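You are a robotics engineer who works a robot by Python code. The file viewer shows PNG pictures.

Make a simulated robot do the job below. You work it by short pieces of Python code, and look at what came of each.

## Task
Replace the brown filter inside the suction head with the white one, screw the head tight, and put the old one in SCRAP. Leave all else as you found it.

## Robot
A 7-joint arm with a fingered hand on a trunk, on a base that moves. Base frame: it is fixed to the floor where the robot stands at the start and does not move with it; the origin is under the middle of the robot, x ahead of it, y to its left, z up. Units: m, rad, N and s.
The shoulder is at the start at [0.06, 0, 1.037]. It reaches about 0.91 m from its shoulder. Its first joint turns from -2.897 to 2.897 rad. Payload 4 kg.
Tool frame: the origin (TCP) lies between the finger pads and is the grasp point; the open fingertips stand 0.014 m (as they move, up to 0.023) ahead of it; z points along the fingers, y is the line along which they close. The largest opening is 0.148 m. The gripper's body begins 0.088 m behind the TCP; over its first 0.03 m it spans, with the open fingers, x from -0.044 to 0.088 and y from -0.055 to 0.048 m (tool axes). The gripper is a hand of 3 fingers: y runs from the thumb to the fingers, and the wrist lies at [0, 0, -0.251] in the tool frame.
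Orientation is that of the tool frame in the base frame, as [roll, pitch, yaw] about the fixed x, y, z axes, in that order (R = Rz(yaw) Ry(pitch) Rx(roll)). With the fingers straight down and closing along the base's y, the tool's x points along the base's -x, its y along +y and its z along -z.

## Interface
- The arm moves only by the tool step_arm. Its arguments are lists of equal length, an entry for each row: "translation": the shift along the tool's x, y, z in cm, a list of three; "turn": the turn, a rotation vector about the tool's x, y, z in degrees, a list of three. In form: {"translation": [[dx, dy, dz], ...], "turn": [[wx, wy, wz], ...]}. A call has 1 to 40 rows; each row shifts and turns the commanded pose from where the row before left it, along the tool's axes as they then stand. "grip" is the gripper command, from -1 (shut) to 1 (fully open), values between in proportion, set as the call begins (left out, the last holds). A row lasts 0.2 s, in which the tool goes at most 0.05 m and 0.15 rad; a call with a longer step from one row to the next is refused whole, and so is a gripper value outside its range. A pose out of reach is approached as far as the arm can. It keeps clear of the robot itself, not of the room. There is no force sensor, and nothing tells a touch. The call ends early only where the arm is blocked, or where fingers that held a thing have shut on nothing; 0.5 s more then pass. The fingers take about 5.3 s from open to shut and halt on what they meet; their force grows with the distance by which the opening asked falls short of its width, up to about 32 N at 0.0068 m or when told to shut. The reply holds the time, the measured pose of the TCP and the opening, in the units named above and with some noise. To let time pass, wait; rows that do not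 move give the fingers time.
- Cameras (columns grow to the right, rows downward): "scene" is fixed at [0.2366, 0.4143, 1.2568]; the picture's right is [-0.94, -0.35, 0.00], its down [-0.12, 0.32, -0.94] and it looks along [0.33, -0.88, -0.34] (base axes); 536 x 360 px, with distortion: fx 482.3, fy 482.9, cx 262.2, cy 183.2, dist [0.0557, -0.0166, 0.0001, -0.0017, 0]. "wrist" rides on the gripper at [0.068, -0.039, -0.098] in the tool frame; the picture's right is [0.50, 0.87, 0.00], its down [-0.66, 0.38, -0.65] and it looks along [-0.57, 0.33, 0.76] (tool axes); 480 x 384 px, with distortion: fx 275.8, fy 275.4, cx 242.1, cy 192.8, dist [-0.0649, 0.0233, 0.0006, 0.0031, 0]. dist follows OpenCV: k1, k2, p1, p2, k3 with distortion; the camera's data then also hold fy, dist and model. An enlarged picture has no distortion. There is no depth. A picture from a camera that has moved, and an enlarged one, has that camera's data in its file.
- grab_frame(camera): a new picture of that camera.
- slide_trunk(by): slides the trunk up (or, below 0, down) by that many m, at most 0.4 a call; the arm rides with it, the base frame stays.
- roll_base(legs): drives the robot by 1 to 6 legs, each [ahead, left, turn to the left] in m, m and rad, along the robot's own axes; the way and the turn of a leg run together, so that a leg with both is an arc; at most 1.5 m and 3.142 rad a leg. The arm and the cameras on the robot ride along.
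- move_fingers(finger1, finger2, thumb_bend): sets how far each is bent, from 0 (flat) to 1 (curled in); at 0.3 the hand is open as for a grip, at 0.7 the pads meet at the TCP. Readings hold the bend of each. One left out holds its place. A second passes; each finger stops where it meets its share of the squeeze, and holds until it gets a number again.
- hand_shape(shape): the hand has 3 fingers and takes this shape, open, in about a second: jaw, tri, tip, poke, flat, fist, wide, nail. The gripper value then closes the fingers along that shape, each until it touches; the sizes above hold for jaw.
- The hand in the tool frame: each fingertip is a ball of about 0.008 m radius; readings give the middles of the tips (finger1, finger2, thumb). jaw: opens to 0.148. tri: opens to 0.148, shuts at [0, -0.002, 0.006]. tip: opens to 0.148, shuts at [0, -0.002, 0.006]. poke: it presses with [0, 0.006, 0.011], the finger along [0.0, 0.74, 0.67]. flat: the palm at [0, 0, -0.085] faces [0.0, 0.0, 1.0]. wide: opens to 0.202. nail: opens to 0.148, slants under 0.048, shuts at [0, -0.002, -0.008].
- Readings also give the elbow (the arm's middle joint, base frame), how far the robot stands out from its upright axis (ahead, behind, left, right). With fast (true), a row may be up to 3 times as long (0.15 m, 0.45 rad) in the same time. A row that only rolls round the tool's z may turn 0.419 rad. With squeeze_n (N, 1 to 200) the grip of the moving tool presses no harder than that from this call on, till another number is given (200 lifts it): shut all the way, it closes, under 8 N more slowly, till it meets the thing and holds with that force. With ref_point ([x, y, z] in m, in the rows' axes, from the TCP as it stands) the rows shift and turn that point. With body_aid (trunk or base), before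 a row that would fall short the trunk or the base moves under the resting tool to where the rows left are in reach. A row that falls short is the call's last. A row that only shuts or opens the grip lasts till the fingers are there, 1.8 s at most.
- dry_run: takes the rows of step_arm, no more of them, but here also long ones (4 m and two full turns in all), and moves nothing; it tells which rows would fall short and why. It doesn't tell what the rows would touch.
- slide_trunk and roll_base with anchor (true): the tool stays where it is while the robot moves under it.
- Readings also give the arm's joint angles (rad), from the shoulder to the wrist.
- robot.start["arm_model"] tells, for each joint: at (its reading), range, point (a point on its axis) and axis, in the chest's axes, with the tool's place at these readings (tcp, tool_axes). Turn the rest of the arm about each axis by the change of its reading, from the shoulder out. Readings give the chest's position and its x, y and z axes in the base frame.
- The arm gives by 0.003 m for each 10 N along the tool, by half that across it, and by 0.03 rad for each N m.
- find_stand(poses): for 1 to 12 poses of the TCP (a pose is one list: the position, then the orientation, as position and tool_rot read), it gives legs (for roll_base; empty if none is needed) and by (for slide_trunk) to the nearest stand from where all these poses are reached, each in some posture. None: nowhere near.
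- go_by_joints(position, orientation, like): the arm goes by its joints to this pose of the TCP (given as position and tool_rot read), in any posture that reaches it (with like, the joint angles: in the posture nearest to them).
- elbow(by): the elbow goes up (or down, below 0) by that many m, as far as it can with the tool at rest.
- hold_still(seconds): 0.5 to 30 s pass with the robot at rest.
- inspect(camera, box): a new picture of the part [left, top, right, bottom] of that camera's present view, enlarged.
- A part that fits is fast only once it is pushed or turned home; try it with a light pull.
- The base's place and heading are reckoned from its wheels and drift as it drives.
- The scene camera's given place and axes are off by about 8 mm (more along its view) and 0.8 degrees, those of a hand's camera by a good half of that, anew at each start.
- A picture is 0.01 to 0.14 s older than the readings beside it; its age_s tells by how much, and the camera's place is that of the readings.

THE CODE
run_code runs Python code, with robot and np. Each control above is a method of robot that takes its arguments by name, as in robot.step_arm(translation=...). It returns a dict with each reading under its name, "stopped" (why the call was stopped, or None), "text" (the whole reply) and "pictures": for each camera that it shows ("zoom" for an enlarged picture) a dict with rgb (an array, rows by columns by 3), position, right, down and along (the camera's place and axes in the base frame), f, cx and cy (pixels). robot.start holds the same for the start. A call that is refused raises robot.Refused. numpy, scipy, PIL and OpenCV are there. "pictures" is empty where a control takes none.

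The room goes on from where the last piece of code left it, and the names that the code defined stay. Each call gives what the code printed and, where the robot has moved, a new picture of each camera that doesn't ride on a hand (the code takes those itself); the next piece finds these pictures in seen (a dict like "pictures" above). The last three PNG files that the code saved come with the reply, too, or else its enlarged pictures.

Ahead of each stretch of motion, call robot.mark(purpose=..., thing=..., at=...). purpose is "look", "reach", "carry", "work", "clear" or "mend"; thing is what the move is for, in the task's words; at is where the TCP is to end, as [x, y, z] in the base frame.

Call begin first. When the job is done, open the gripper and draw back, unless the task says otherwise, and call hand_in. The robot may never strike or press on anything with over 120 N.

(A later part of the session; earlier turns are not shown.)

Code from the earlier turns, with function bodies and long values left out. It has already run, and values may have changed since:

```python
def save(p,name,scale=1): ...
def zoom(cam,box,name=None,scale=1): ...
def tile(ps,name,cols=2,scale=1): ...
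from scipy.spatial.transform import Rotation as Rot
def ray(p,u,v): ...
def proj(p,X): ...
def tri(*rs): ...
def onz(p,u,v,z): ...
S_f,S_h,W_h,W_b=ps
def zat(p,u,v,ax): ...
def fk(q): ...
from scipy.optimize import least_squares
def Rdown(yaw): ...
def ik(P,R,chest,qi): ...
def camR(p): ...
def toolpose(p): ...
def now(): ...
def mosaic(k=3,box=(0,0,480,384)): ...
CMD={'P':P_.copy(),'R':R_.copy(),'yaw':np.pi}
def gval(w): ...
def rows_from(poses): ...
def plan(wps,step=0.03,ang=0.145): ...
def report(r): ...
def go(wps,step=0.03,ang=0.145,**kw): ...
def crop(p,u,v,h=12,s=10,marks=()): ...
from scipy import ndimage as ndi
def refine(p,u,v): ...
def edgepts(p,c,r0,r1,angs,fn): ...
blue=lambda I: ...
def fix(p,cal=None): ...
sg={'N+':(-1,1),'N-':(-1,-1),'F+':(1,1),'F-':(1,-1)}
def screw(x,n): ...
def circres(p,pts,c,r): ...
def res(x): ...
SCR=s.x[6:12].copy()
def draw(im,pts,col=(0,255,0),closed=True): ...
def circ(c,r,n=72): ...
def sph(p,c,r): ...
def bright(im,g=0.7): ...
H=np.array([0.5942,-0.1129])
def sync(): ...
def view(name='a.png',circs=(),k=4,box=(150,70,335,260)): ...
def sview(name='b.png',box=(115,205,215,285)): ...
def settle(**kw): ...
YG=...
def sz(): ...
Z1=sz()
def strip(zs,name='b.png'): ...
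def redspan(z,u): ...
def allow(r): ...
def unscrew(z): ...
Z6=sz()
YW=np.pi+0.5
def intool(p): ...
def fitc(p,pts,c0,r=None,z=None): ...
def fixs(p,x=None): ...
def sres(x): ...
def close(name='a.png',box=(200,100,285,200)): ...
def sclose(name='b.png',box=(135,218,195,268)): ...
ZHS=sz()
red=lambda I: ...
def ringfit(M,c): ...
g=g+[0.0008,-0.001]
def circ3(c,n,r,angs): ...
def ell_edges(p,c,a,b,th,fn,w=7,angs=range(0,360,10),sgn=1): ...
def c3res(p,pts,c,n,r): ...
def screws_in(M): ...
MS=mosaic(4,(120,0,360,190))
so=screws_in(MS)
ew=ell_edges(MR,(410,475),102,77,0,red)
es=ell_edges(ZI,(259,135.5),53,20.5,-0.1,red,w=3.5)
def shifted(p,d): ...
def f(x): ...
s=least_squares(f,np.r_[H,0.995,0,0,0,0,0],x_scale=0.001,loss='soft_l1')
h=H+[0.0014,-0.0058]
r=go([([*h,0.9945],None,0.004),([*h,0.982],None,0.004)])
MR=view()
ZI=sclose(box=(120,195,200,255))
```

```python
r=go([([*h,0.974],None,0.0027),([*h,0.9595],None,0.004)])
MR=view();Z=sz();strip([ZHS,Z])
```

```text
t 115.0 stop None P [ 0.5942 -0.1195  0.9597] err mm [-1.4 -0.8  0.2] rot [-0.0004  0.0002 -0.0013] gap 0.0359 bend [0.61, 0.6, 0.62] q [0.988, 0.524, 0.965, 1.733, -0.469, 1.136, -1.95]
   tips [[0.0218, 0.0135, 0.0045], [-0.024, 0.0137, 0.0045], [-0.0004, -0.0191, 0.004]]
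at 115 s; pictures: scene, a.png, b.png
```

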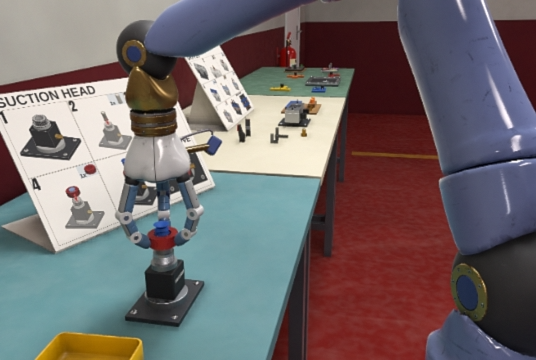

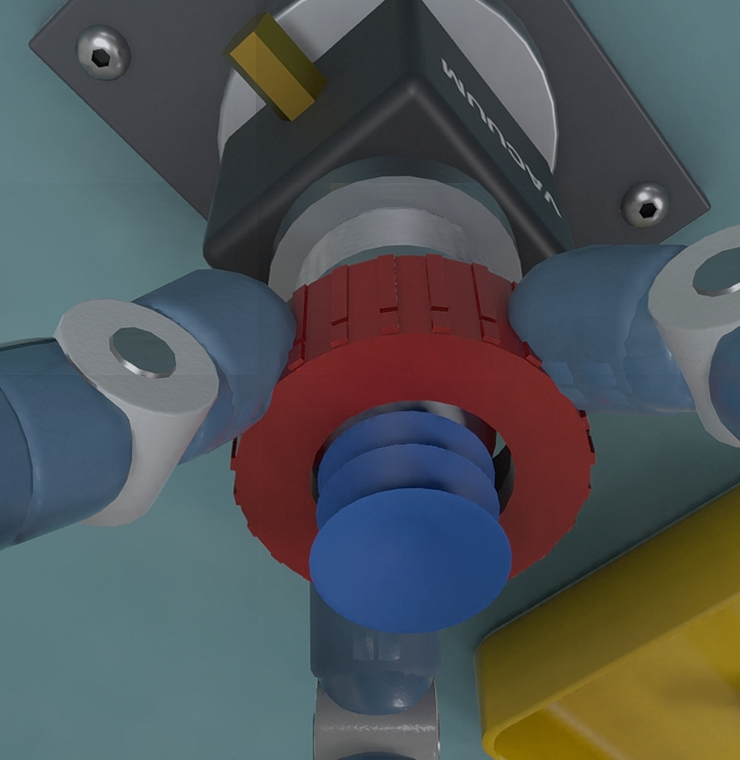

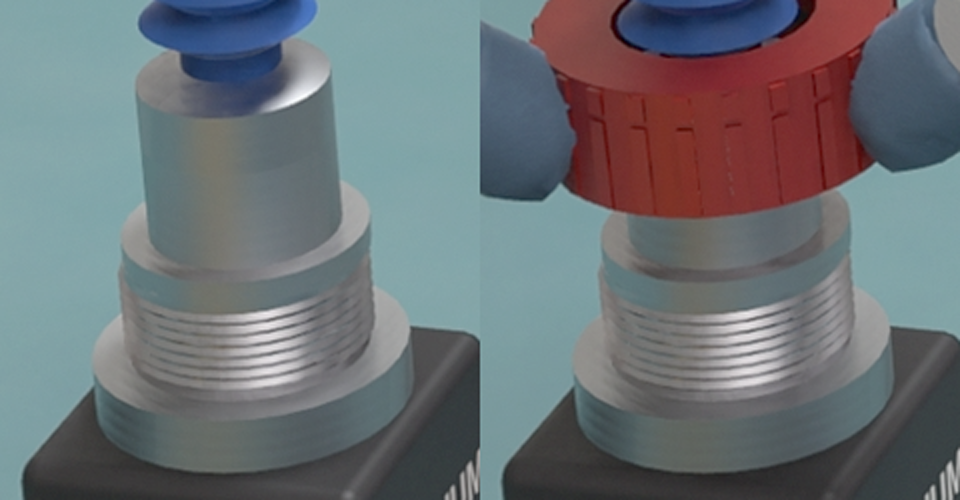

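```python
h=h+[0.0008,-0.0001]
r=go([([*h,0.9588],None),([*h,0.951],None,0.002)])
MR=view('c.png');Z0=sz()
P,_=now()
if P[2]<0.9535:
    r=go([([*h,0.9445],None,0.002)])
MR=view();Z=sz();strip([ZHS,Z0,Z])
for z in (S_h,Z6,Z):print([redspan(z,u) for u in (195,210,240,270,300,325,345)])
```

```text
t 116.5 stop None P [ 0.5948 -0.1187  0.9489] err mm [-1.6  0.1 -2.1] rot [ 0.      0.0019 -0.0009] gap 0.0346 bend [0.61, 0.6, 0.63] q [0.977, 0.539, 0.951, 1.744, -0.483, 1.115, -1.939]
   tips [[0.0208, 0.0137, 0.0047], [-0.0236, 0.014, 0.0055], [-0.0004, -0.0191, 0.004]]
t 117.8 stop None P [ 0.5968 -0.1177  0.9428] err mm [ 0.4  1.1 -1.7] rot [-0.0005  0.0004 -0.0008] gap 0.0346 bend [0.61, 0.6, 0.63] q [0.969, 0.55, 0.942, 1.751, -0.494, 1.1, -1.93]
   tips [[0.0208, 0.0137, 0.0047], [-0.0236, 0.014, 0.0055], [-0.0004, -0.0191, 0.004]]
[(186, 259), (176, 292), (219, 300), (221, 299), (209, 295), (165, 286), (174, 275)]
[(167, 266), (225, 275), None, None, (183, 248), (148, 268), (158, 256)]
[(156, 254), (190, 265), (191, 272), (192, 271), (178, 265), (137, 256), (149, 175)]
at 118 s; pictures: scene, c.png, a.png, b.png
```

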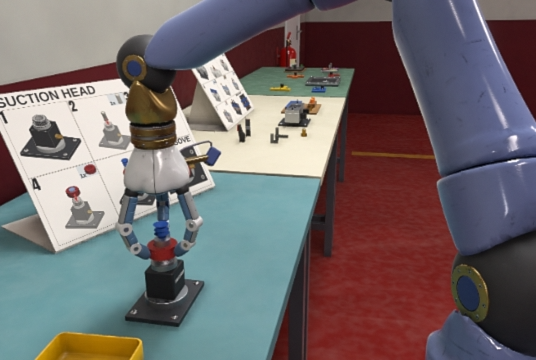

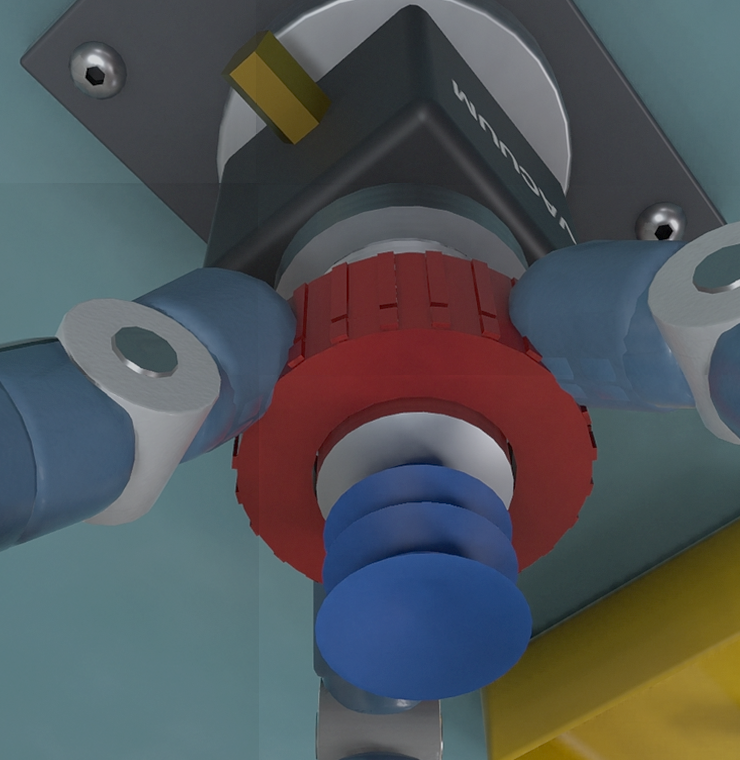

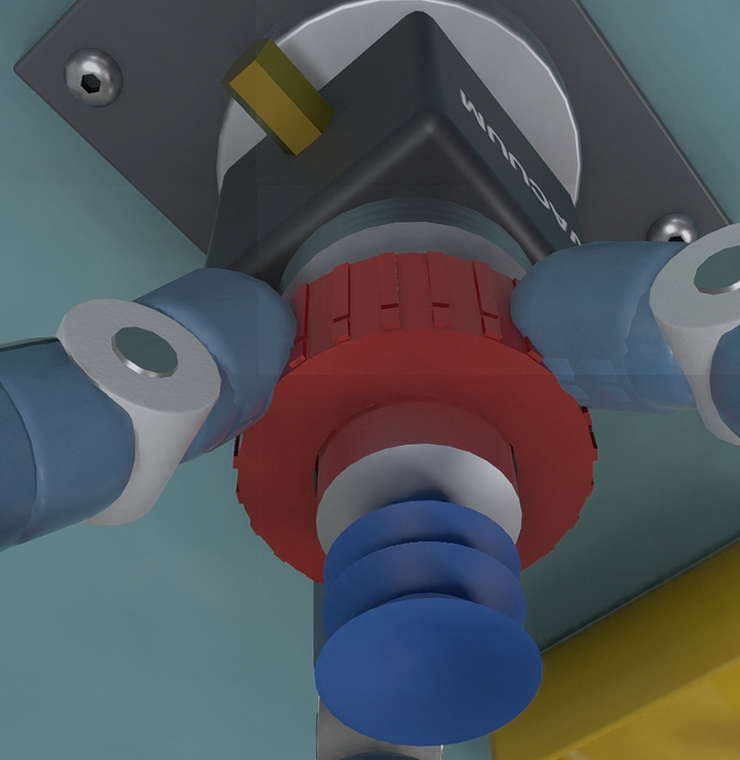

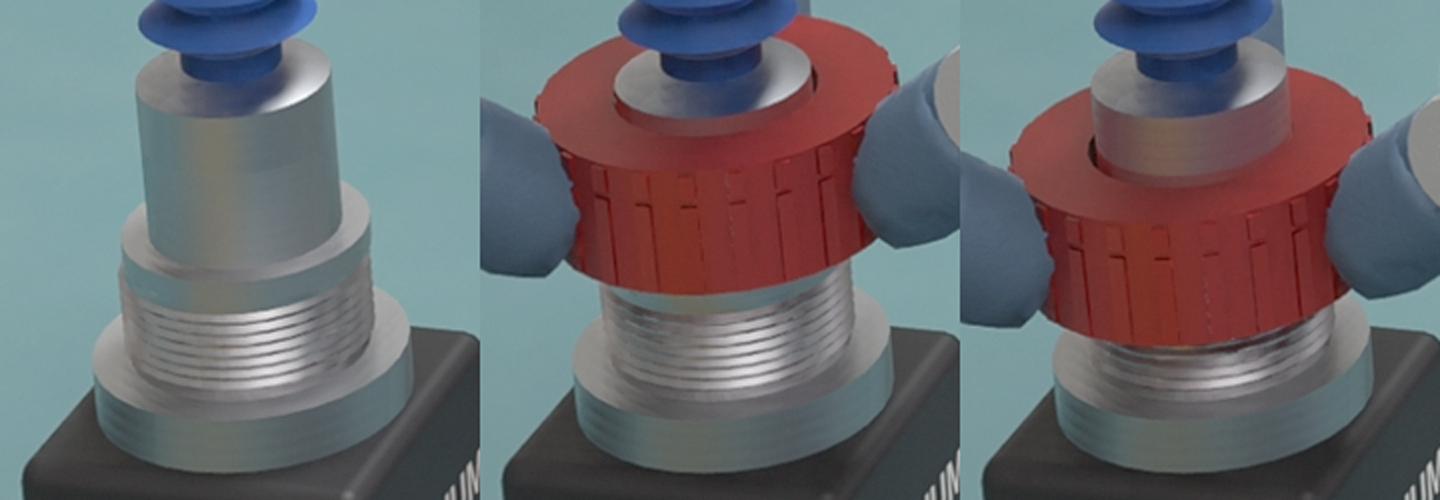

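```python
d0=np.array([-0.0017,0.0060])
def arc(y0,y1,z0,z1,ang):
    n=int(np.ceil(abs(y1-y0)/ang));out=[]
    for i in range(1,n+1):
        y=y0+(y1-y0)*i/n;c,s_=np.cos(y-YW),np.sin(y-YW);d=np.array([c*d0[0]-s_*d0[1],s_*d0[0]+c*d0[1]])
        out.append(([*(H-d),z0+(z1-z0)*i/n],y))
    return out
robot.mark(purpose='work',thing='red ring nut of the suction head (screw tight)',at=[*H,0.933])
r=go(arc(YW,YW+0.9,0.9445,0.9410,0.18),ang=0.4)
Z0=sz();MR=view('c.png')
r=go(arc(YW+0.9,YW-2.09,0.9408,0.9398,0.25),ang=0.4)
MR=view();Z=sz();strip([Z6,Z0,Z])
for z in (S_h,Z6,Z0,Z):print([redspan(z,u) for u in (195,210,240,270,300,325,345)])
```

```text
t 119.5 stop None P [ 0.6005 -0.1136  0.9396] err mm [ 0.5  1.6 -1.4] rot [-0.0022 -0.0017 -0.0102] gap 0.0333 bend [0.61, 0.64, 0.63] q [1.066, 0.67, 1.145, 1.751, -0.665, 1.168, -2.679]
   tips [[0.016, 0.0233, 0.0044], [-0.0225, 0.0021, 0.0034], [0.0, -0.0187, 0.0043]]
t 122.4 stop None P [ 0.5872 -0.1182  0.938 ] err mm [-0.9 -6.8 -1.8] rot [-0.0083  0.0009 -0.0069] gap 0.0346 bend [0.58, 0.64, 0.63] q [0.646, 0.394, 0.475, 1.796, -0.223, 1.0, -0.054]
   tips [[0.0323, 0.0049, 0.0046], [-0.0149, 0.0196, 0.0029], [0.0004, -0.0159, 0.0045]]
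[(186, 259), (176, 292), (219, 300), (221, 299), (209, 295), (165, 286), (174, 275)]
[(167, 266), (225, 275), None, None, (183, 248), (148, 268), (158, 256)]
[None, (157, 173), (187, 277), (198, 276), (180, 271), (143, 263), (154, 250)]
[(208, 209), (207, 218), (188, 235), (200, 280), (179, 275), (145, 265), (155, 252)]
at 122 s; pictures: scene, c.png, a.png, b.png
```

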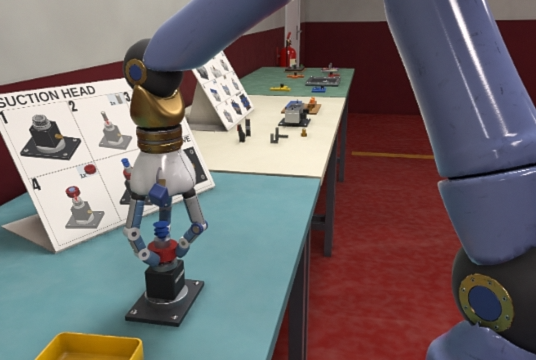

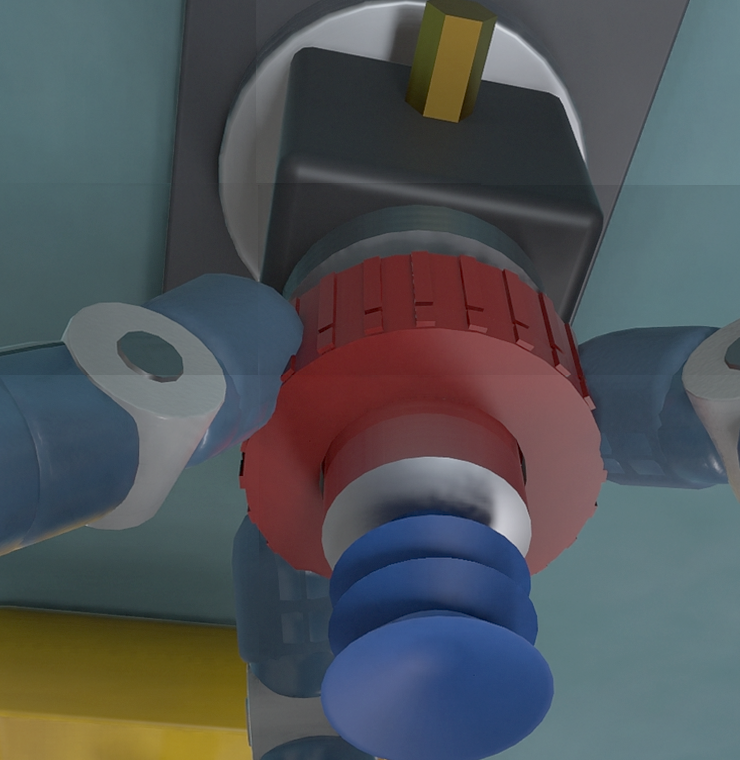

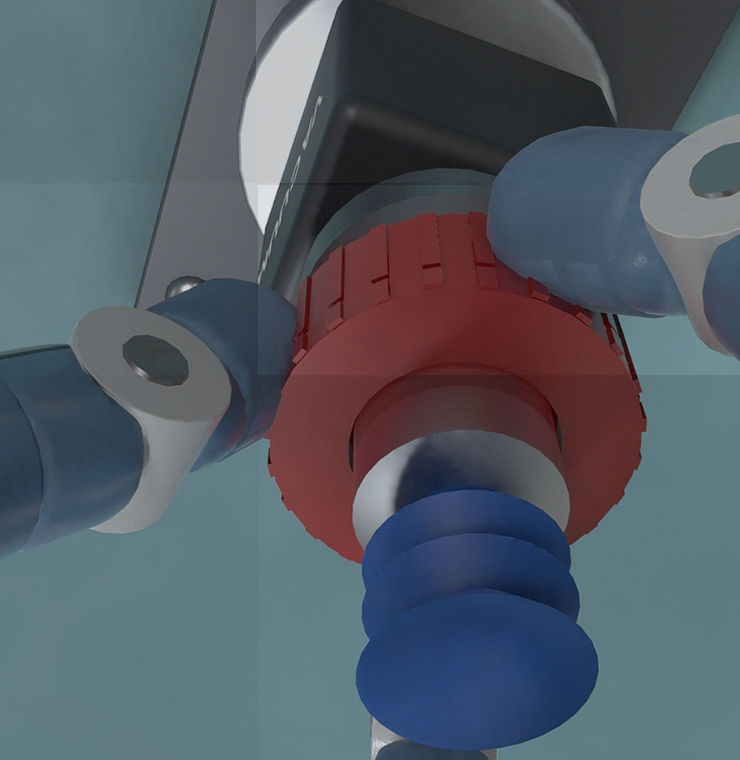

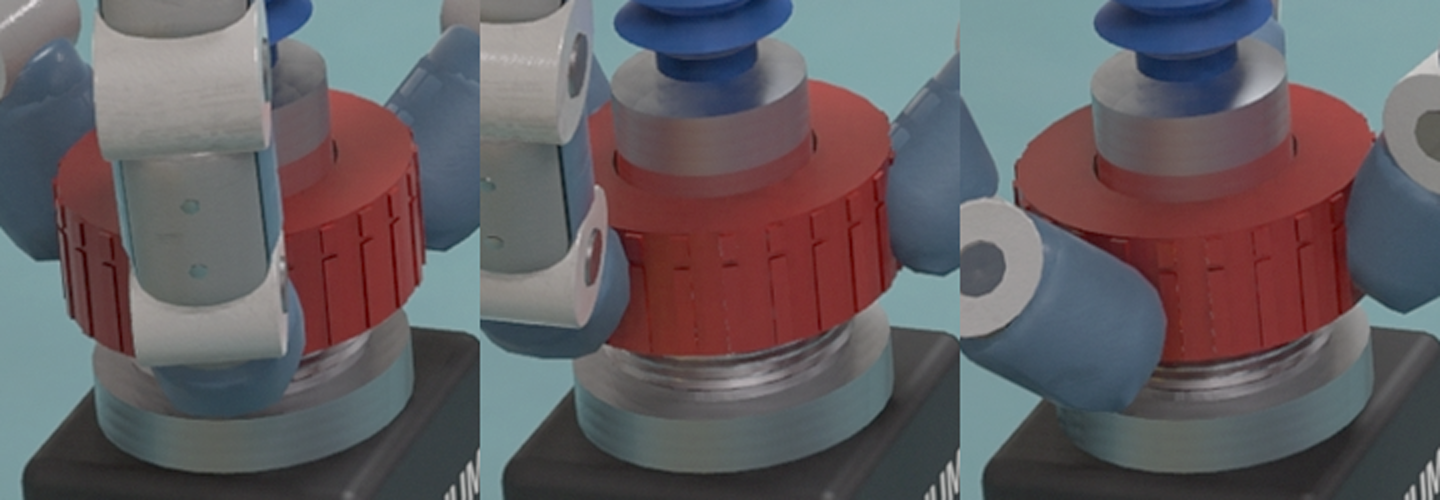

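```python
r=settle(grip=gval(0.066))
Z0=sz()
r=go([([*H,0.9385],CMD['yaw']+0.28,0.004),([*H,0.9385],YG+6.3)],ang=0.41)
MR=view(circs=[([*H,0.9412],0.0215),([*H,0.9733],0.011)]);Z=sz();strip([Z6,Z0,Z])
for z in (S_h,Z6,Z0,Z):print([redspan(z,u) for u in (195,210,240,270,300,325,345)])
```

```text
t 123.9 stop None P [ 0.5873 -0.1106  0.9381] err mm [-0.8  0.8 -1.7] rot [-0.0016  0.0024 -0.0021] gap 0.0658 bend [0.52, 0.52, 0.52] q [0.641, 0.396, 0.48, 1.798, -0.215, 1.0, -0.052]
   tips [[0.0359, 0.0199, 0.0067], [-0.0357, 0.021, 0.0062], [0.0007, -0.0404, 0.0057]]
t 126.2 stop None P [ 0.5918 -0.1134  0.9373] err mm [-2.4 -0.5 -1.2] rot [-0.0006  0.0014 -0.0019] gap 0.0654 bend [0.52, 0.52, 0.52] q [1.08, 0.66, 1.148, 1.778, -0.658, 1.152, -2.648]
   tips [[0.0359, 0.0199, 0.0067], [-0.0347, 0.0197, 0.0065], [0.0007, -0.0404, 0.0057]]
[(186, 259), (176, 292), (219, 300), (221, 299), (209, 295), (165, 286), (174, 275)]
[(167, 266), (225, 275), None, None, (183, 248), (148, 268), (158, 256)]
[(175, 214), (198, 272), (189, 280), (200, 280), (180, 276), (145, 265), (155, 253)]
[None, None, (200, 206), (199, 280), (180, 275), (145, 265), (155, 253)]
at 126 s; pictures: scene, a.png, b.png
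```

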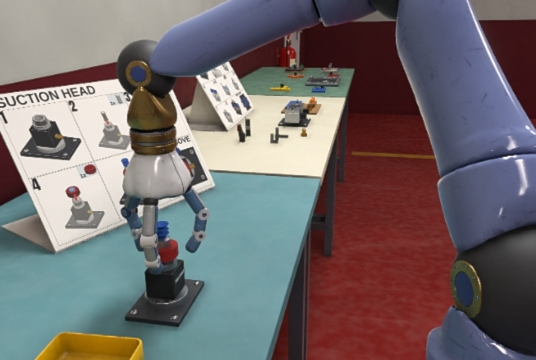

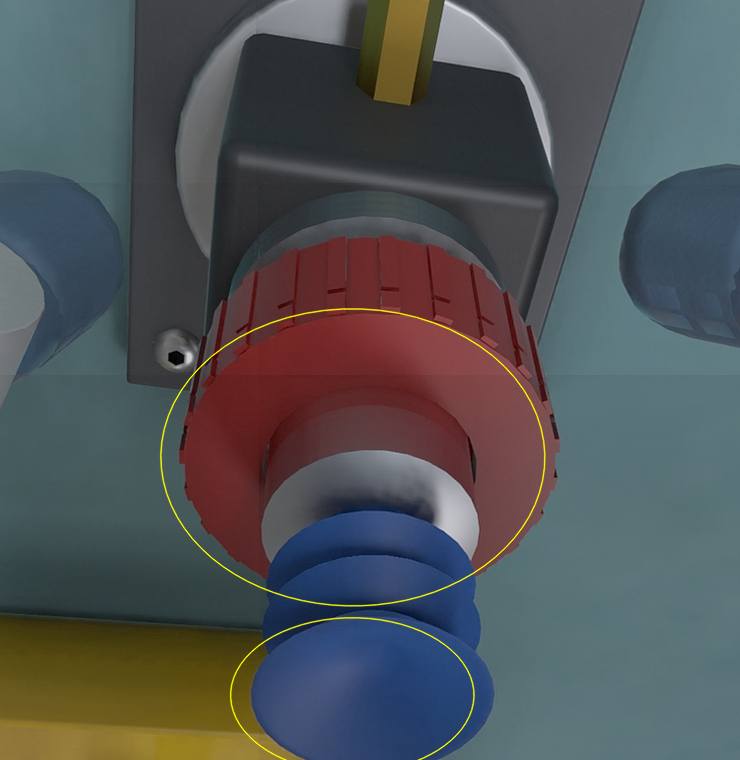

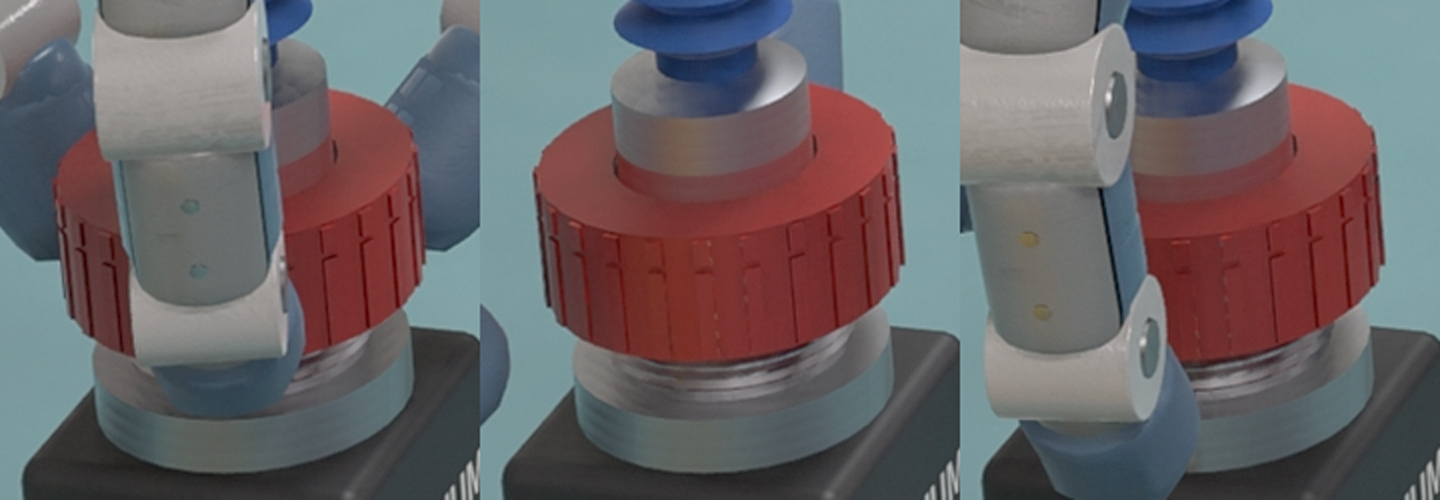

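```python
def splay(r):
    t=np.array(r['fingertips']);a=np.degrees(np.arctan2(t[:,1],t[:,0]))-[30,150,-90];return np.round((a+180)%360-180,1)
def rise(z):
    ref={270:299,300:295,325:286,345:275};return [(ref[u]-redspan(z,u)[1]) if redspan(z,u) else None for u in ref],(165-redspan(z,325)[0]) if redspan(z,325) else None
r=settle(grip=-1,squeeze_n=20);print(splay(r))
r=go([([*H,0.9382],YG+4.9)],ang=0.28);print(splay(r),rise(sz()))
if np.abs(splay(r)).max()<10:
    r=go([([*H,0.9370],YG+0.1)],ang=0.35);print(splay(r),rise(sz()))
MR=view();Z0=Z;Z=sz();strip([S_h,Z0,Z])
```

```text
t 128.7 stop None P [ 0.5939 -0.1133  0.9374] err mm [-0.3 -0.4 -1.1] rot [-0.0003  0.0031 -0.0082] gap 0.035 bend [0.61, 0.61, 0.6] q [1.08, 0.656, 1.147, 1.78, -0.656, 1.148, -2.644]
   tips [[0.0216, 0.0121, 0.0063], [-0.0211, 0.0121, 0.0065], [-0.0005, -0.0257, 0.006]]
[-0.7  0.2 -1.1]
t 130.2 stop None P [ 0.5913 -0.1115  0.936 ] err mm [-2.9  1.4 -2.2] rot [ 0.0009  0.0005 -0.0077] gap 0.0349 bend [0.61, 0.61, 0.6] q [0.895, 0.503, 0.833, 1.78, -0.422, 1.045, -1.429]
   tips [[0.0216, 0.0121, 0.0063], [-0.0211, 0.0126, 0.0066], [-0.0003, -0.0254, 0.0067]]
[-0.7 -0.8 -0.7] ([18, 72, None, None], None)
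t 133.5 stop None P [ 0.5928 -0.1147  0.9357] err mm [-1.4 -1.8 -1.3] rot [ 0.002  -0.0022 -0.0126] gap 0.0342 bend [0.61, 0.61, 0.61] q [0.136, 0.38, -0.154, 1.784, 0.073, 0.981, 2.962]
   tips [[0.0209, 0.0124, 0.0057], [-0.0214, 0.0122, 0.0055], [-0.0003, -0.0254, 0.0067]]
[ 0.7  0.3 -0.7] ([None, 14, 16, 16], 14)
at 133 s; pictures: scene, a.png, b.png
```

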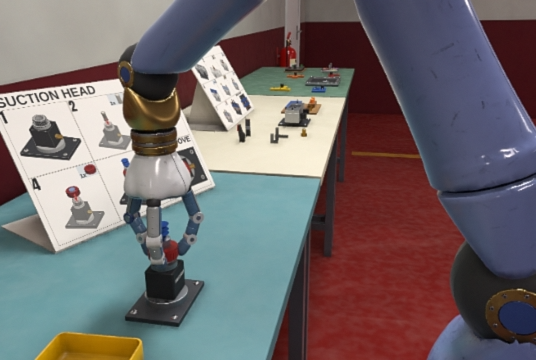

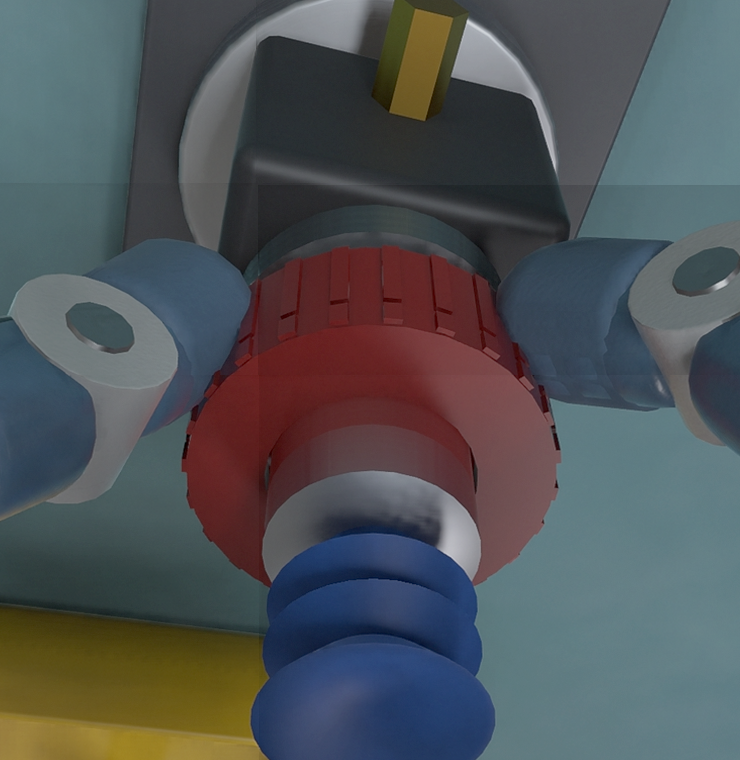

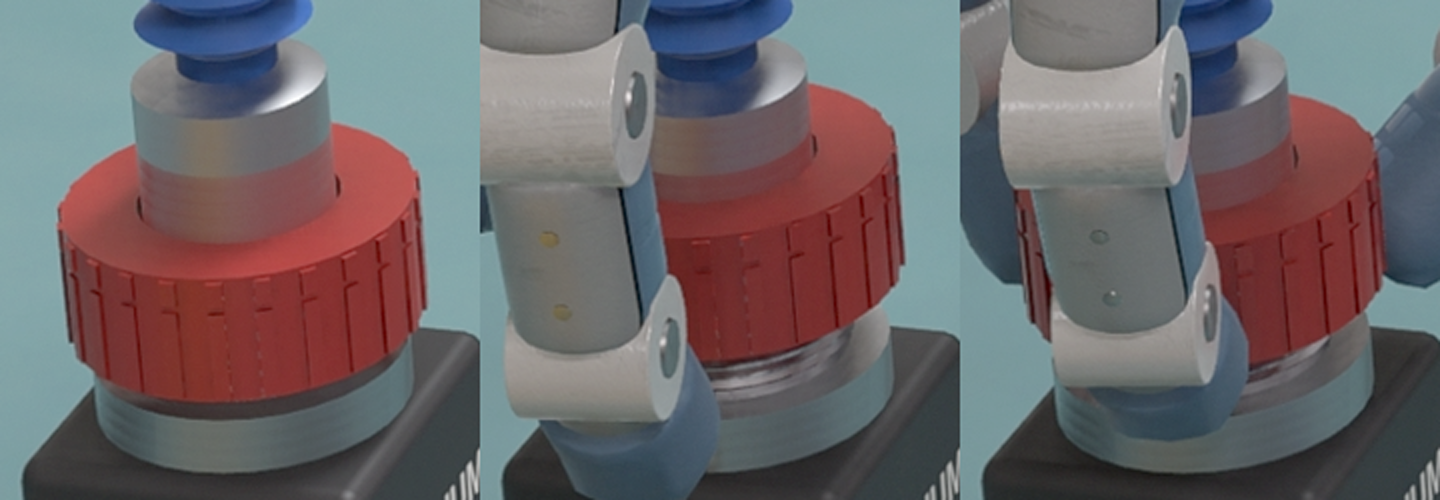

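```python
def rewind(z,y): return go([([*H,z],None)]*3+[([*H,z],y)],ang=0.415,grip=gval(0.062))
Zs=[]
for z in (0.9370,0.9355):
    rewind(z,YG+6.3);r=settle(grip=-1)
    r=go([([*H,z-0.0015],YG+0.1)],ang=0.35);Zs.append(sz());print(splay(r),rise(Zs[-1]))
    if np.abs(splay(r)).max()>10 or r['stopped']:break
MR=view();strip([S_h]+Zs)
```

```text
t 138.6 stop None P [ 0.5936 -0.1138  0.9367] err mm [-0.6 -0.9 -0.3] rot [-0.0033 -0.0026 -0.0038] gap 0.0627 bend [0.53, 0.53, 0.53] q [1.077, 0.649, 1.136, 1.784, -0.653, 1.14, -2.651]
   tips [[0.0342, 0.0205, 0.0057], [-0.0338, 0.0193, 0.0057], [0.0002, -0.0391, 0.0063]]
t 140.5 stop None P [ 0.5936 -0.1137  0.9346] err mm [-0.6 -0.8 -2.4] rot [-0.006  -0.0017 -0.0071] gap 0.0359 bend [0.61, 0.61, 0.6] q [1.075, 0.649, 1.136, 1.785, -0.653, 1.136, -2.648]
   tips [[0.022, 0.0135, 0.0057], [-0.0213, 0.0128, 0.0048], [-0.0002, -0.0247, 0.0053]]
t 144.6 stop None P [ 0.5936 -0.1142  0.9337] err mm [-0.6 -1.3 -1.8] rot [ 0.0022 -0.0024 -0.0134] gap 0.0357 bend [0.61, 0.62, 0.6] q [0.143, 0.384, -0.143, 1.785, 0.07, 0.976, 2.967]
   tips [[0.022, 0.0135, 0.0057], [-0.0213, 0.0128, 0.0048], [-0.0002, -0.0247, 0.0053]]
[ 1.5 -1.  -0.5] ([None, 9, 10, 10], 9)
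t 150.2 stop None P [ 0.5929 -0.1131  0.9344] err mm [-1.3 -0.2 -1.1] rot [ 0.0004  0.0031 -0.0104] gap 0.0623 bend [0.54, 0.53, 0.53] q [1.072, 0.653, 1.129, 1.782, -0.649, 1.138, -2.648]
   tips [[0.0333, 0.0191, 0.0061], [-0.0342, 0.0188, 0.0059], [0.001, -0.0389, 0.0059]]
t 152.5 stop None P [ 0.5931 -0.1136  0.9329] err mm [-1.1 -0.7 -2.6] rot [ 0.     -0.0004 -0.0135] gap 0.0362 bend [0.61, 0.62, 0.6] q [1.07, 0.653, 1.127, 1.784, -0.651, 1.134, -2.646]
   tips [[0.0211, 0.0133, 0.0052], [-0.0214, 0.0132, 0.0047], [0.0003, -0.0246, 0.006]]
t 156.5 stop None P [ 0.5937 -0.1129  0.9323] err mm [-0.5  0.  -1.7] rot [ 0.0023 -0.0062 -0.0087] gap 0.035 bend [0.62, 0.61, 0.6] q [0.155, 0.382, -0.129, 1.792, 0.063, 0.965, 2.967]
   tips [[0.0202, 0.013, 0.0046], [-0.0215, 0.0123, 0.0055], [0.0003, -0.0246, 0.006]]
[2.8 0.2 0.7] ([None, 13, 4, 4], 4)
at 156 s; pictures: scene, a.png, b.png
```

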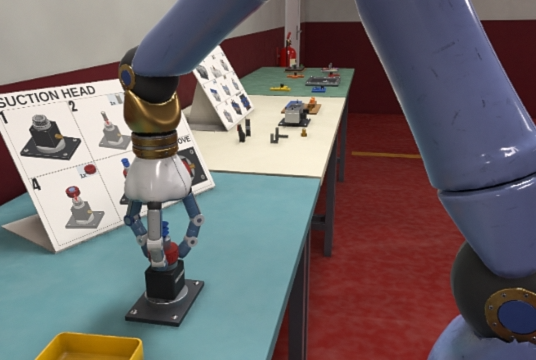

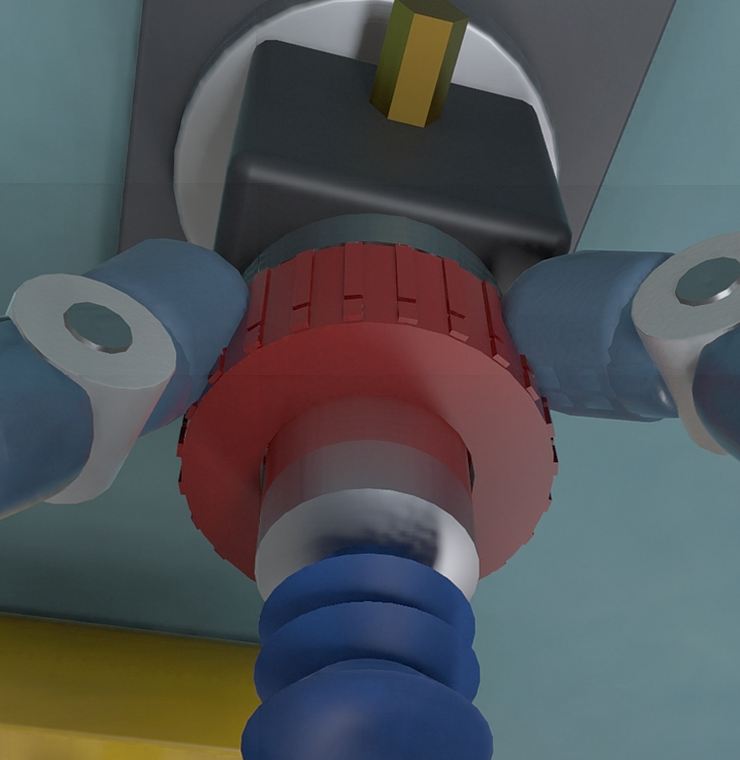

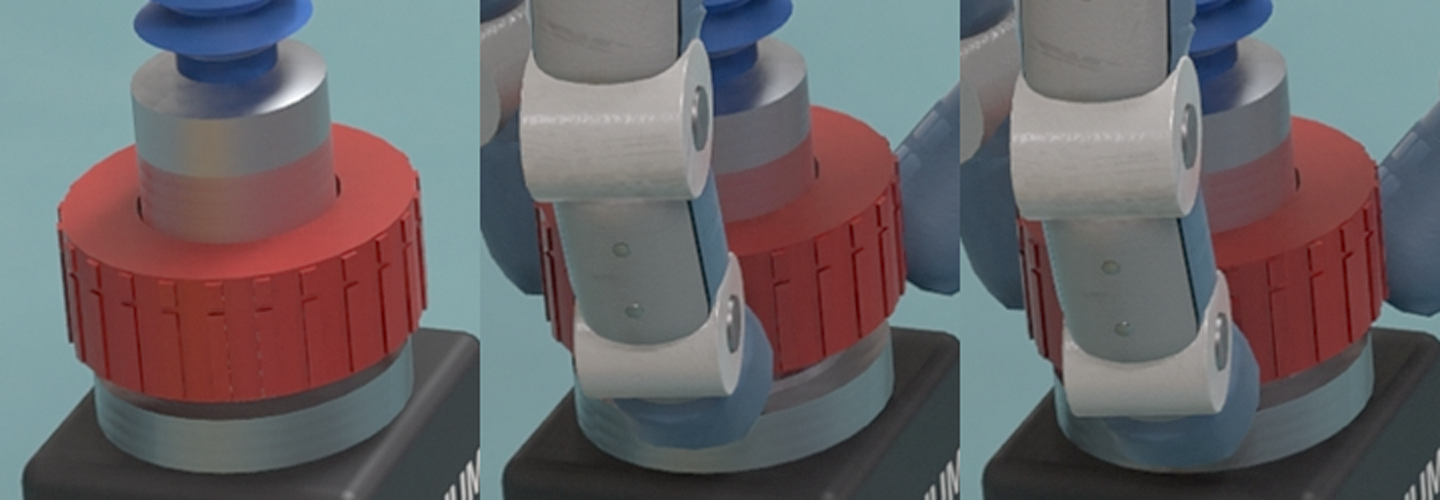

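```python
rewind(0.9340,YG+6.3);r=settle(grip=-1,squeeze_n=200)
def knurl(): return zoom('wrist',[205,115,285,179])
def state(r):
    P,R=now();return Rot.from_matrix(R@CMD['R'].T).as_rotvec()[2],np.linalg.norm((P-CMD['P'])[:2]),splay(r)
K=[knurl()];print(state(r))
r=go([([*H,0.9333],YG+3.3)],ang=0.33);K.append(knurl());lag0=state(r)[0];print(state(r),rise(sz()))
for i in range(9):
    lag,lat,sp=state(r)
    if lag-lag0>0.012 or lat>0.0045 or np.abs(sp).max()>7 or r['stopped']:break
    r=go([([*H,0.9333-0.00006*(i+1)],CMD['yaw']-0.24)],ang=0.12);K.append(knurl());print(i,round(CMD['yaw']-YG,2),state(r),rise(sz()))
tile([{'rgb':bright(k['rgb'])} for k in K],'c.png',3)
MR=view();Z=sz();strip([S_h,Z])
```

```text
t 161.7 stop None P [ 0.5924 -0.1151  0.9319] err mm [-1.8 -2.2 -2.1] rot [-0.0023  0.0021 -0.0075] gap 0.061 bend [0.53, 0.53, 0.54] q [1.077, 0.66, 1.138, 1.785, -0.661, 1.14, -2.642]
   tips [[0.0337, 0.0182, 0.0052], [-0.0343, 0.0187, 0.0064], [0.0001, -0.0389, 0.0059]]
t 163.6 stop None P [ 0.5934 -0.1134  0.9308] err mm [-0.8 -0.5 -3.2] rot [-0.0001 -0.0007 -0.0117] gap 0.035 bend [0.62, 0.61, 0.6] q [1.075, 0.66, 1.136, 1.785, -0.66, 1.136, -2.639]
   tips [[0.0218, 0.0126, 0.0049], [-0.0214, 0.0128, 0.0048], [0.0003, -0.0251, 0.0066]]
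(np.float64(-0.011738070280478359), np.float64(0.0010034121515594622), array([ 0. , -0.9,  0.7]))
t 166.1 stop None P [ 0.5948 -0.1111  0.9306] err mm [ 0.6  1.8 -2.7] rot [-0.0006 -0.0049 -0.0154] gap 0.035 bend [0.62, 0.62, 0.6] q [0.609, 0.417, 0.443, 1.789, -0.211, 0.979, 0.005]
   tips [[0.0201, 0.0124, 0.0051], [-0.0193, 0.0129, 0.0052], [-0.0006, -0.0245, 0.0052]]
(np.float64(-0.015432391876655868), np.float64(0.001867556474079462), array([ 1.7, -3.8, -1.4])) ([1, 1, 34, 88], 1)
t 166.8 stop None P [ 0.5929 -0.1112  0.9303] err mm [-1.3  1.7 -3. ] rot [-0.0009 -0.0006 -0.0112] gap 0.035 bend [0.62, 0.62, 0.6] q [0.567, 0.41, 0.391, 1.787, -0.187, 0.977, 0.22]
   tips [[0.0201, 0.0124, 0.0051], [-0.0193, 0.0129, 0.0052], [-0.0006, -0.0245, 0.0052]]
0 3.06 (np.float64(-0.011214937663288243), np.float64(0.002174421576668231), array([ 1.7, -3.8, -1.4])) ([1, 1, 93, None], 1)
t 167.6 stop None P [ 0.5943 -0.113   0.9307] err mm [ 0.1 -0.1 -2.5] rot [-0.0028  0.0001 -0.0169] gap 0.035 bend [0.62, 0.62, 0.6] q [0.562, 0.408, 0.384, 1.789, -0.185, 0.977, 0.464]
   tips [[0.0201, 0.0124, 0.0051], [-0.0193, 0.0129, 0.0052], [-0.0006, -0.0245, 0.0052]]
1 2.82 (np.float64(-0.016917050417159678), np.float64(0.0001236416661166162), array([ 1.7, -3.8, -1.4])) ([1, None, None, None], None)
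t 168.3 stop None P [ 0.5937 -0.1121  0.9297] err mm [-0.5  0.8 -3.4] rot [-0.0035  0.0019 -0.013 ] gap 0.035 bend [0.62, 0.62, 0.6] q [0.52, 0.403, 0.332, 1.785, -0.161, 0.977, 0.681]
   tips [[0.0201, 0.0124, 0.0051], [-0.0193, 0.0129, 0.0052], [-0.0006, -0.0245, 0.0052]]
2 2.58 (np.float64(-0.012955877145616435), np.float64(0.000955866169057355), array([ 1.7, -3.8, -1.4])) ([None, None, None, -4], None)
t 169.1 stop None P [ 0.5944 -0.1128  0.9309] err mm [ 0.2  0.1 -2.2] rot [-0.0025  0.0003 -0.0169] gap 0.035 bend [0.62, 0.62, 0.6] q [0.478, 0.4, 0.279, 1.785, -0.134, 0.974, 0.902]
   tips [[0.0201, 0.0124, 0.0051], [-0.0193, 0.0129, 0.0052], [-0.0006, -0.0245, 0.0052]]
3 2.34 (np.float64(-0.016943223916987646), np.float64(0.000248176515070053), array([ 1.7, -3.8, -1.4])) ([None, None, 0, -3], 0)
t 169.8 stop None P [ 0.5948 -0.1125  0.9306] err mm [ 0.6  0.4 -2.4] rot [-0.0019 -0.0002 -0.0167] gap 0.035 bend [0.62, 0.62, 0.6] q [0.438, 0.394, 0.225, 1.787, -0.108, 0.972, 1.121]
   tips [[0.0205, 0.0119, 0.0053], [-0.0193, 0.0129, 0.0052], [0.0, -0.025, 0.0051]]
4 2.1 (np.float64(-0.016685895048475417), np.float64(0.0007578592783990879), array([ 0.1, -3.8,  0. ])) ([None, 0, 0, -2], 0)
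t 170.5 stop None P [ 0.5952 -0.1134  0.9309] err mm [ 1.  -0.5 -2. ] rot [ 0.0004 -0.0013 -0.0175] gap 0.035 bend [0.62, 0.62, 0.6] q [0.396, 0.391, 0.175, 1.787, -0.084, 0.97, 1.337]
   tips [[0.0216, 0.0114, 0.0045], [-0.0193, 0.0129, 0.0052], [0.0, -0.025, 0.0051]]
5 1.86 (np.float64(-0.017451572942705385), np.float64(0.0011173471042279207), array([-2.2, -3.8,  0. ])) ([-1, 0, -1, 0], 0)
t 171.3 stop None P [ 0.5935 -0.1135  0.9304] err mm [-0.7 -0.6 -2.5] rot [ 0.001   0.002  -0.0053] gap 0.0348 bend [0.62, 0.62, 0.6] q [0.36, 0.389, 0.126, 1.787, -0.058, 0.97, 1.546]
   tips [[0.023, 0.0109, 0.0046], [-0.0186, 0.0134, 0.0048], [0.0, -0.025, 0.0051]]
6 1.62 (np.float64(-0.0053222572054167005), np.float64(0.0009127400306962499), array([-4.6, -5.8,  0. ])) ([-2, 0, -2, -1], 0)
t 172.1 stop None P [ 0.5923 -0.114   0.9292] err mm [-1.9 -1.1 -3.6] rot [ 0.0047  0.0022 -0.0024] gap 0.0346 bend [0.61, 0.62, 0.6] q [0.321, 0.387, 0.077, 1.789, -0.031, 0.972, 1.763]
   tips [[0.0229, 0.0103, 0.0048], [-0.0176, 0.0141, 0.005], [0.0, -0.025, 0.0051]]
7 1.38 (np.float64(-0.0024190075431305158), np.float64(0.00220400808093613), array([-5.8, -8.7,  0. ])) ([-1, -1, -2, -1], 0)
at 172 s; pictures: scene, c.png, a.png, b.png
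```

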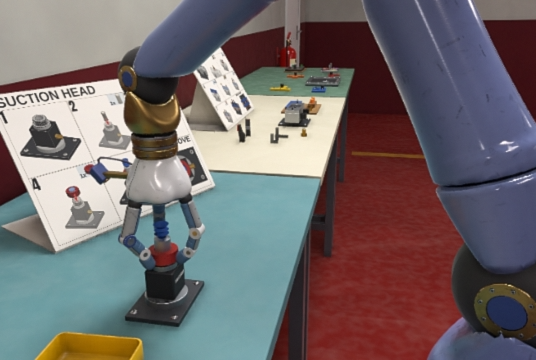

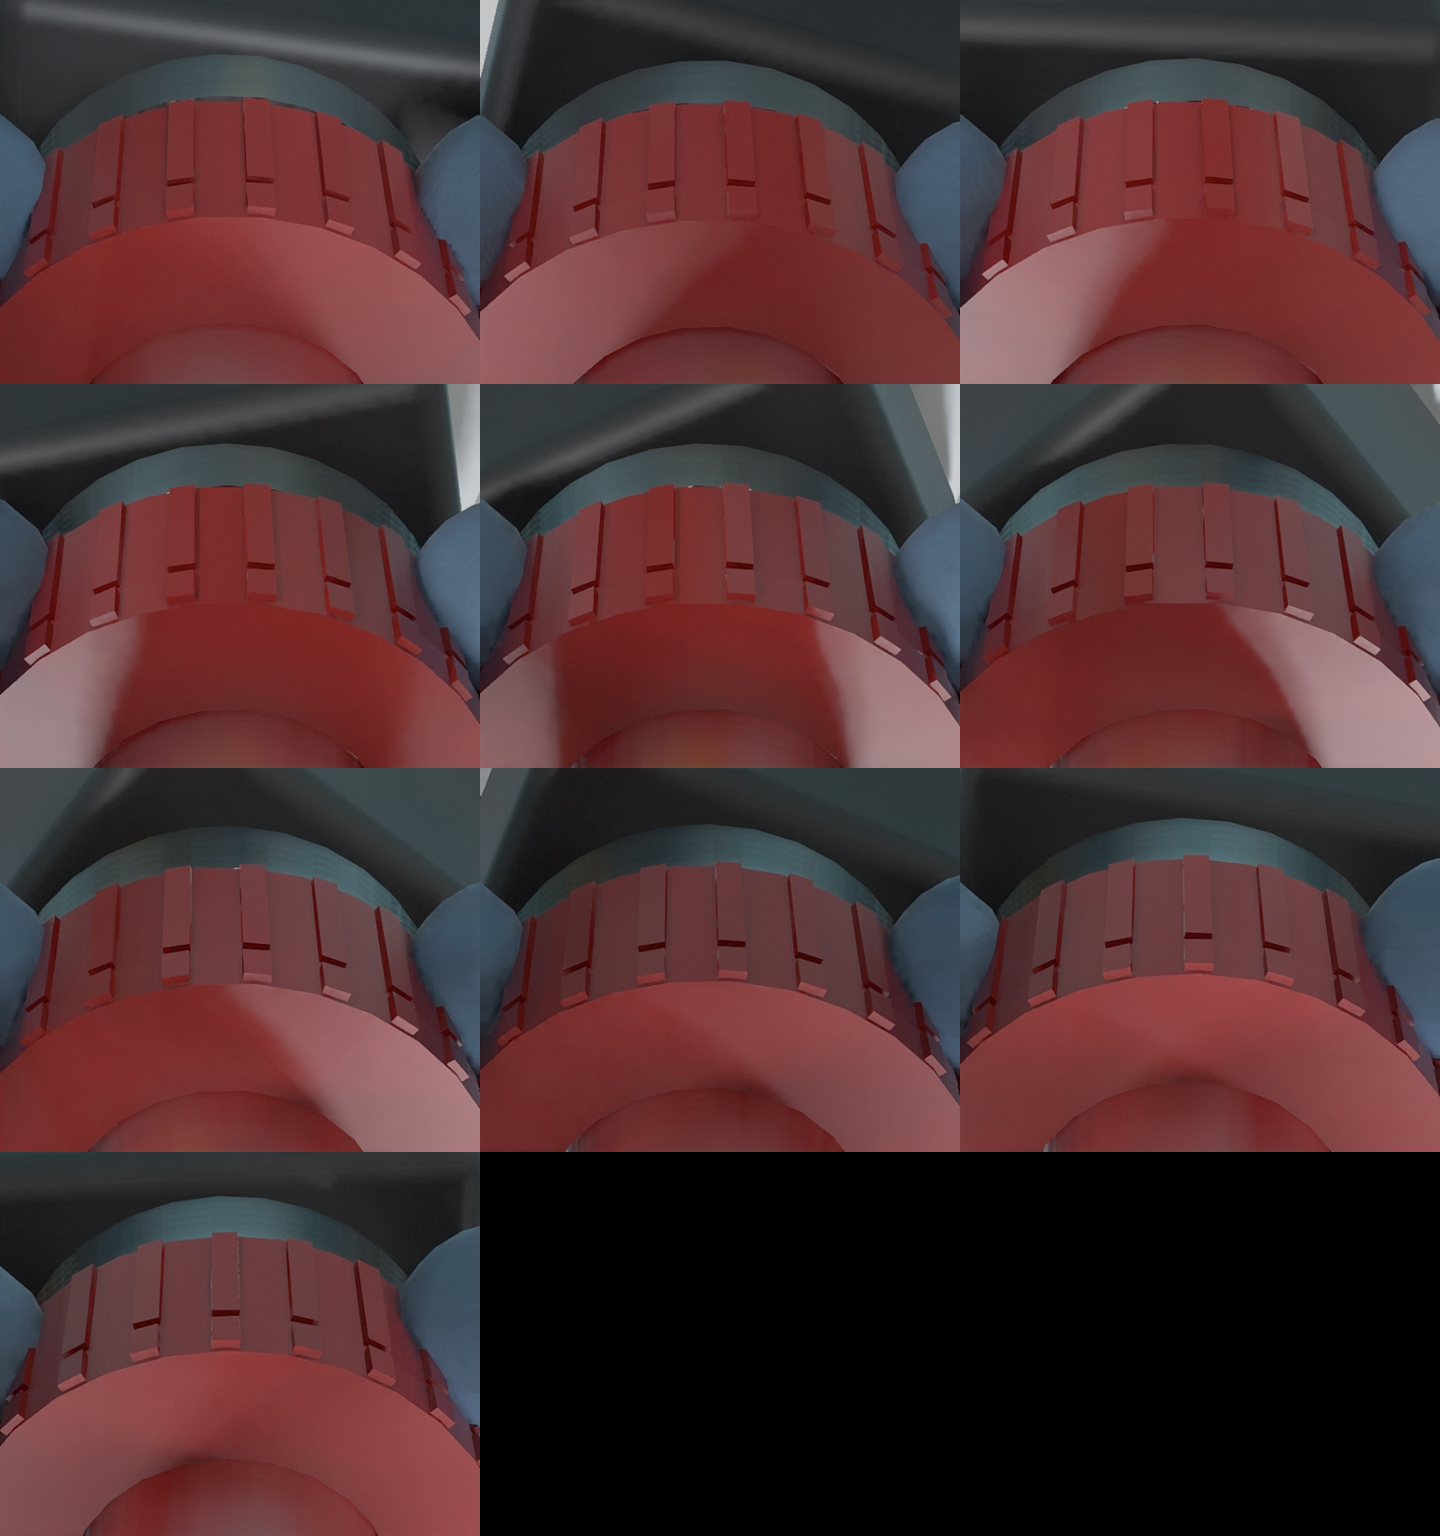

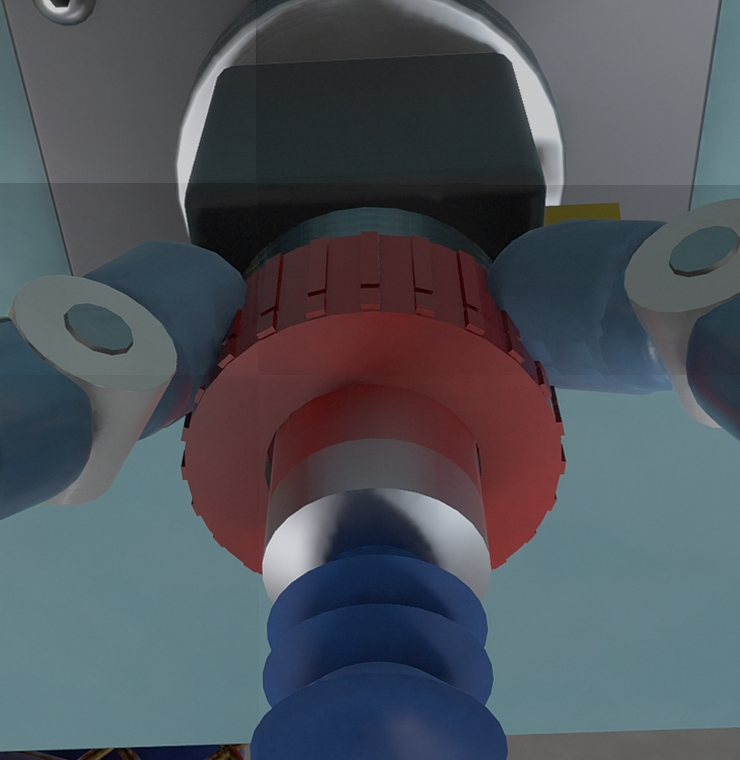

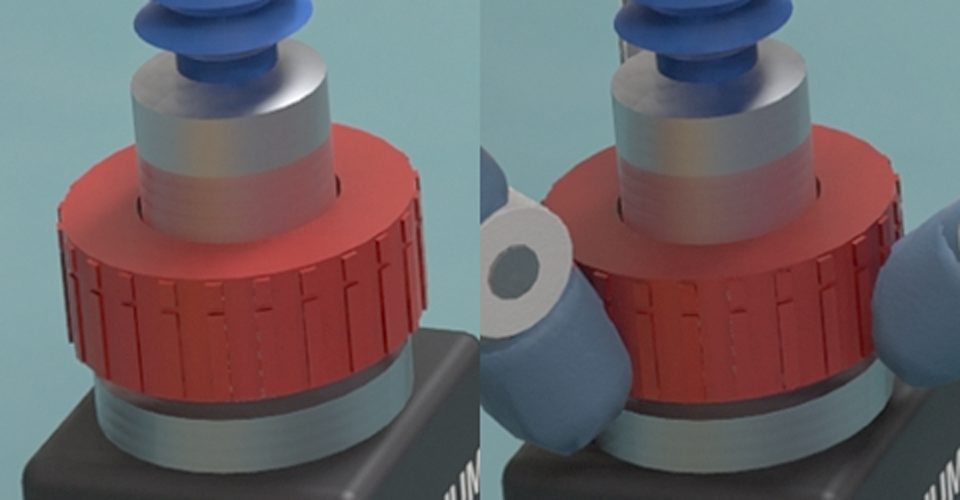

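```python
def dz(z,ref=S_h):
    out=[]
    for (x0,x1,y0,y1) in [(322,345,155,185),(255,300,231,246),(250,310,290,306),(245,290,214,227),(230,300,20,70)]:
        def F(p):
            I=p['rgb'].astype(float);return ndi.gaussian_filter(I[...,0]-I[...,1]-(I[...,2] if y0<100 else 0),1.0)
        A,B=F(ref),F(z);yy,xx=np.mgrid[y0:y1,x0:x1];a=A[y0:y1,x0:x1].ravel();ds=np.arange(-4,4,0.05)
        c=[np.corrcoef(a,ndi.map_coordinates(B,[yy+d,xx+0.085*d],order=1).ravel())[0,1] for d in ds];out.append((round(float(ds[np.argmax(c)]),2),round(float(max(c)),3)))
    return out
for i in range(2):print(dz(sz()))
print('ref 1.9 rad open',dz(Z1));print('before last stroke',dz(Zs[-1]))
```

```text
[(0.45, 1.0), (3.95, 0.003), (0.5, 0.998), (0.45, 0.982), (-4.0, -0.022)]
[(0.45, 1.0), (3.95, -0.032), (0.5, 0.998), (0.5, 0.983), (-4.0, -0.021)]
ref 1.9 rad open [(-1.7, 0.999), (-1.0, 0.514), (-0.0, 0.515), (-2.25, 0.9), (-4.0, -0.731)]
before last stroke [(-3.65, 0.998), (-4.0, 0.07), (3.95, 0.318), (-4.0, 0.567), (-4.0, -0.399)]
at 172 s; pictures: 649_zoom.png, 650_zoom.png
```

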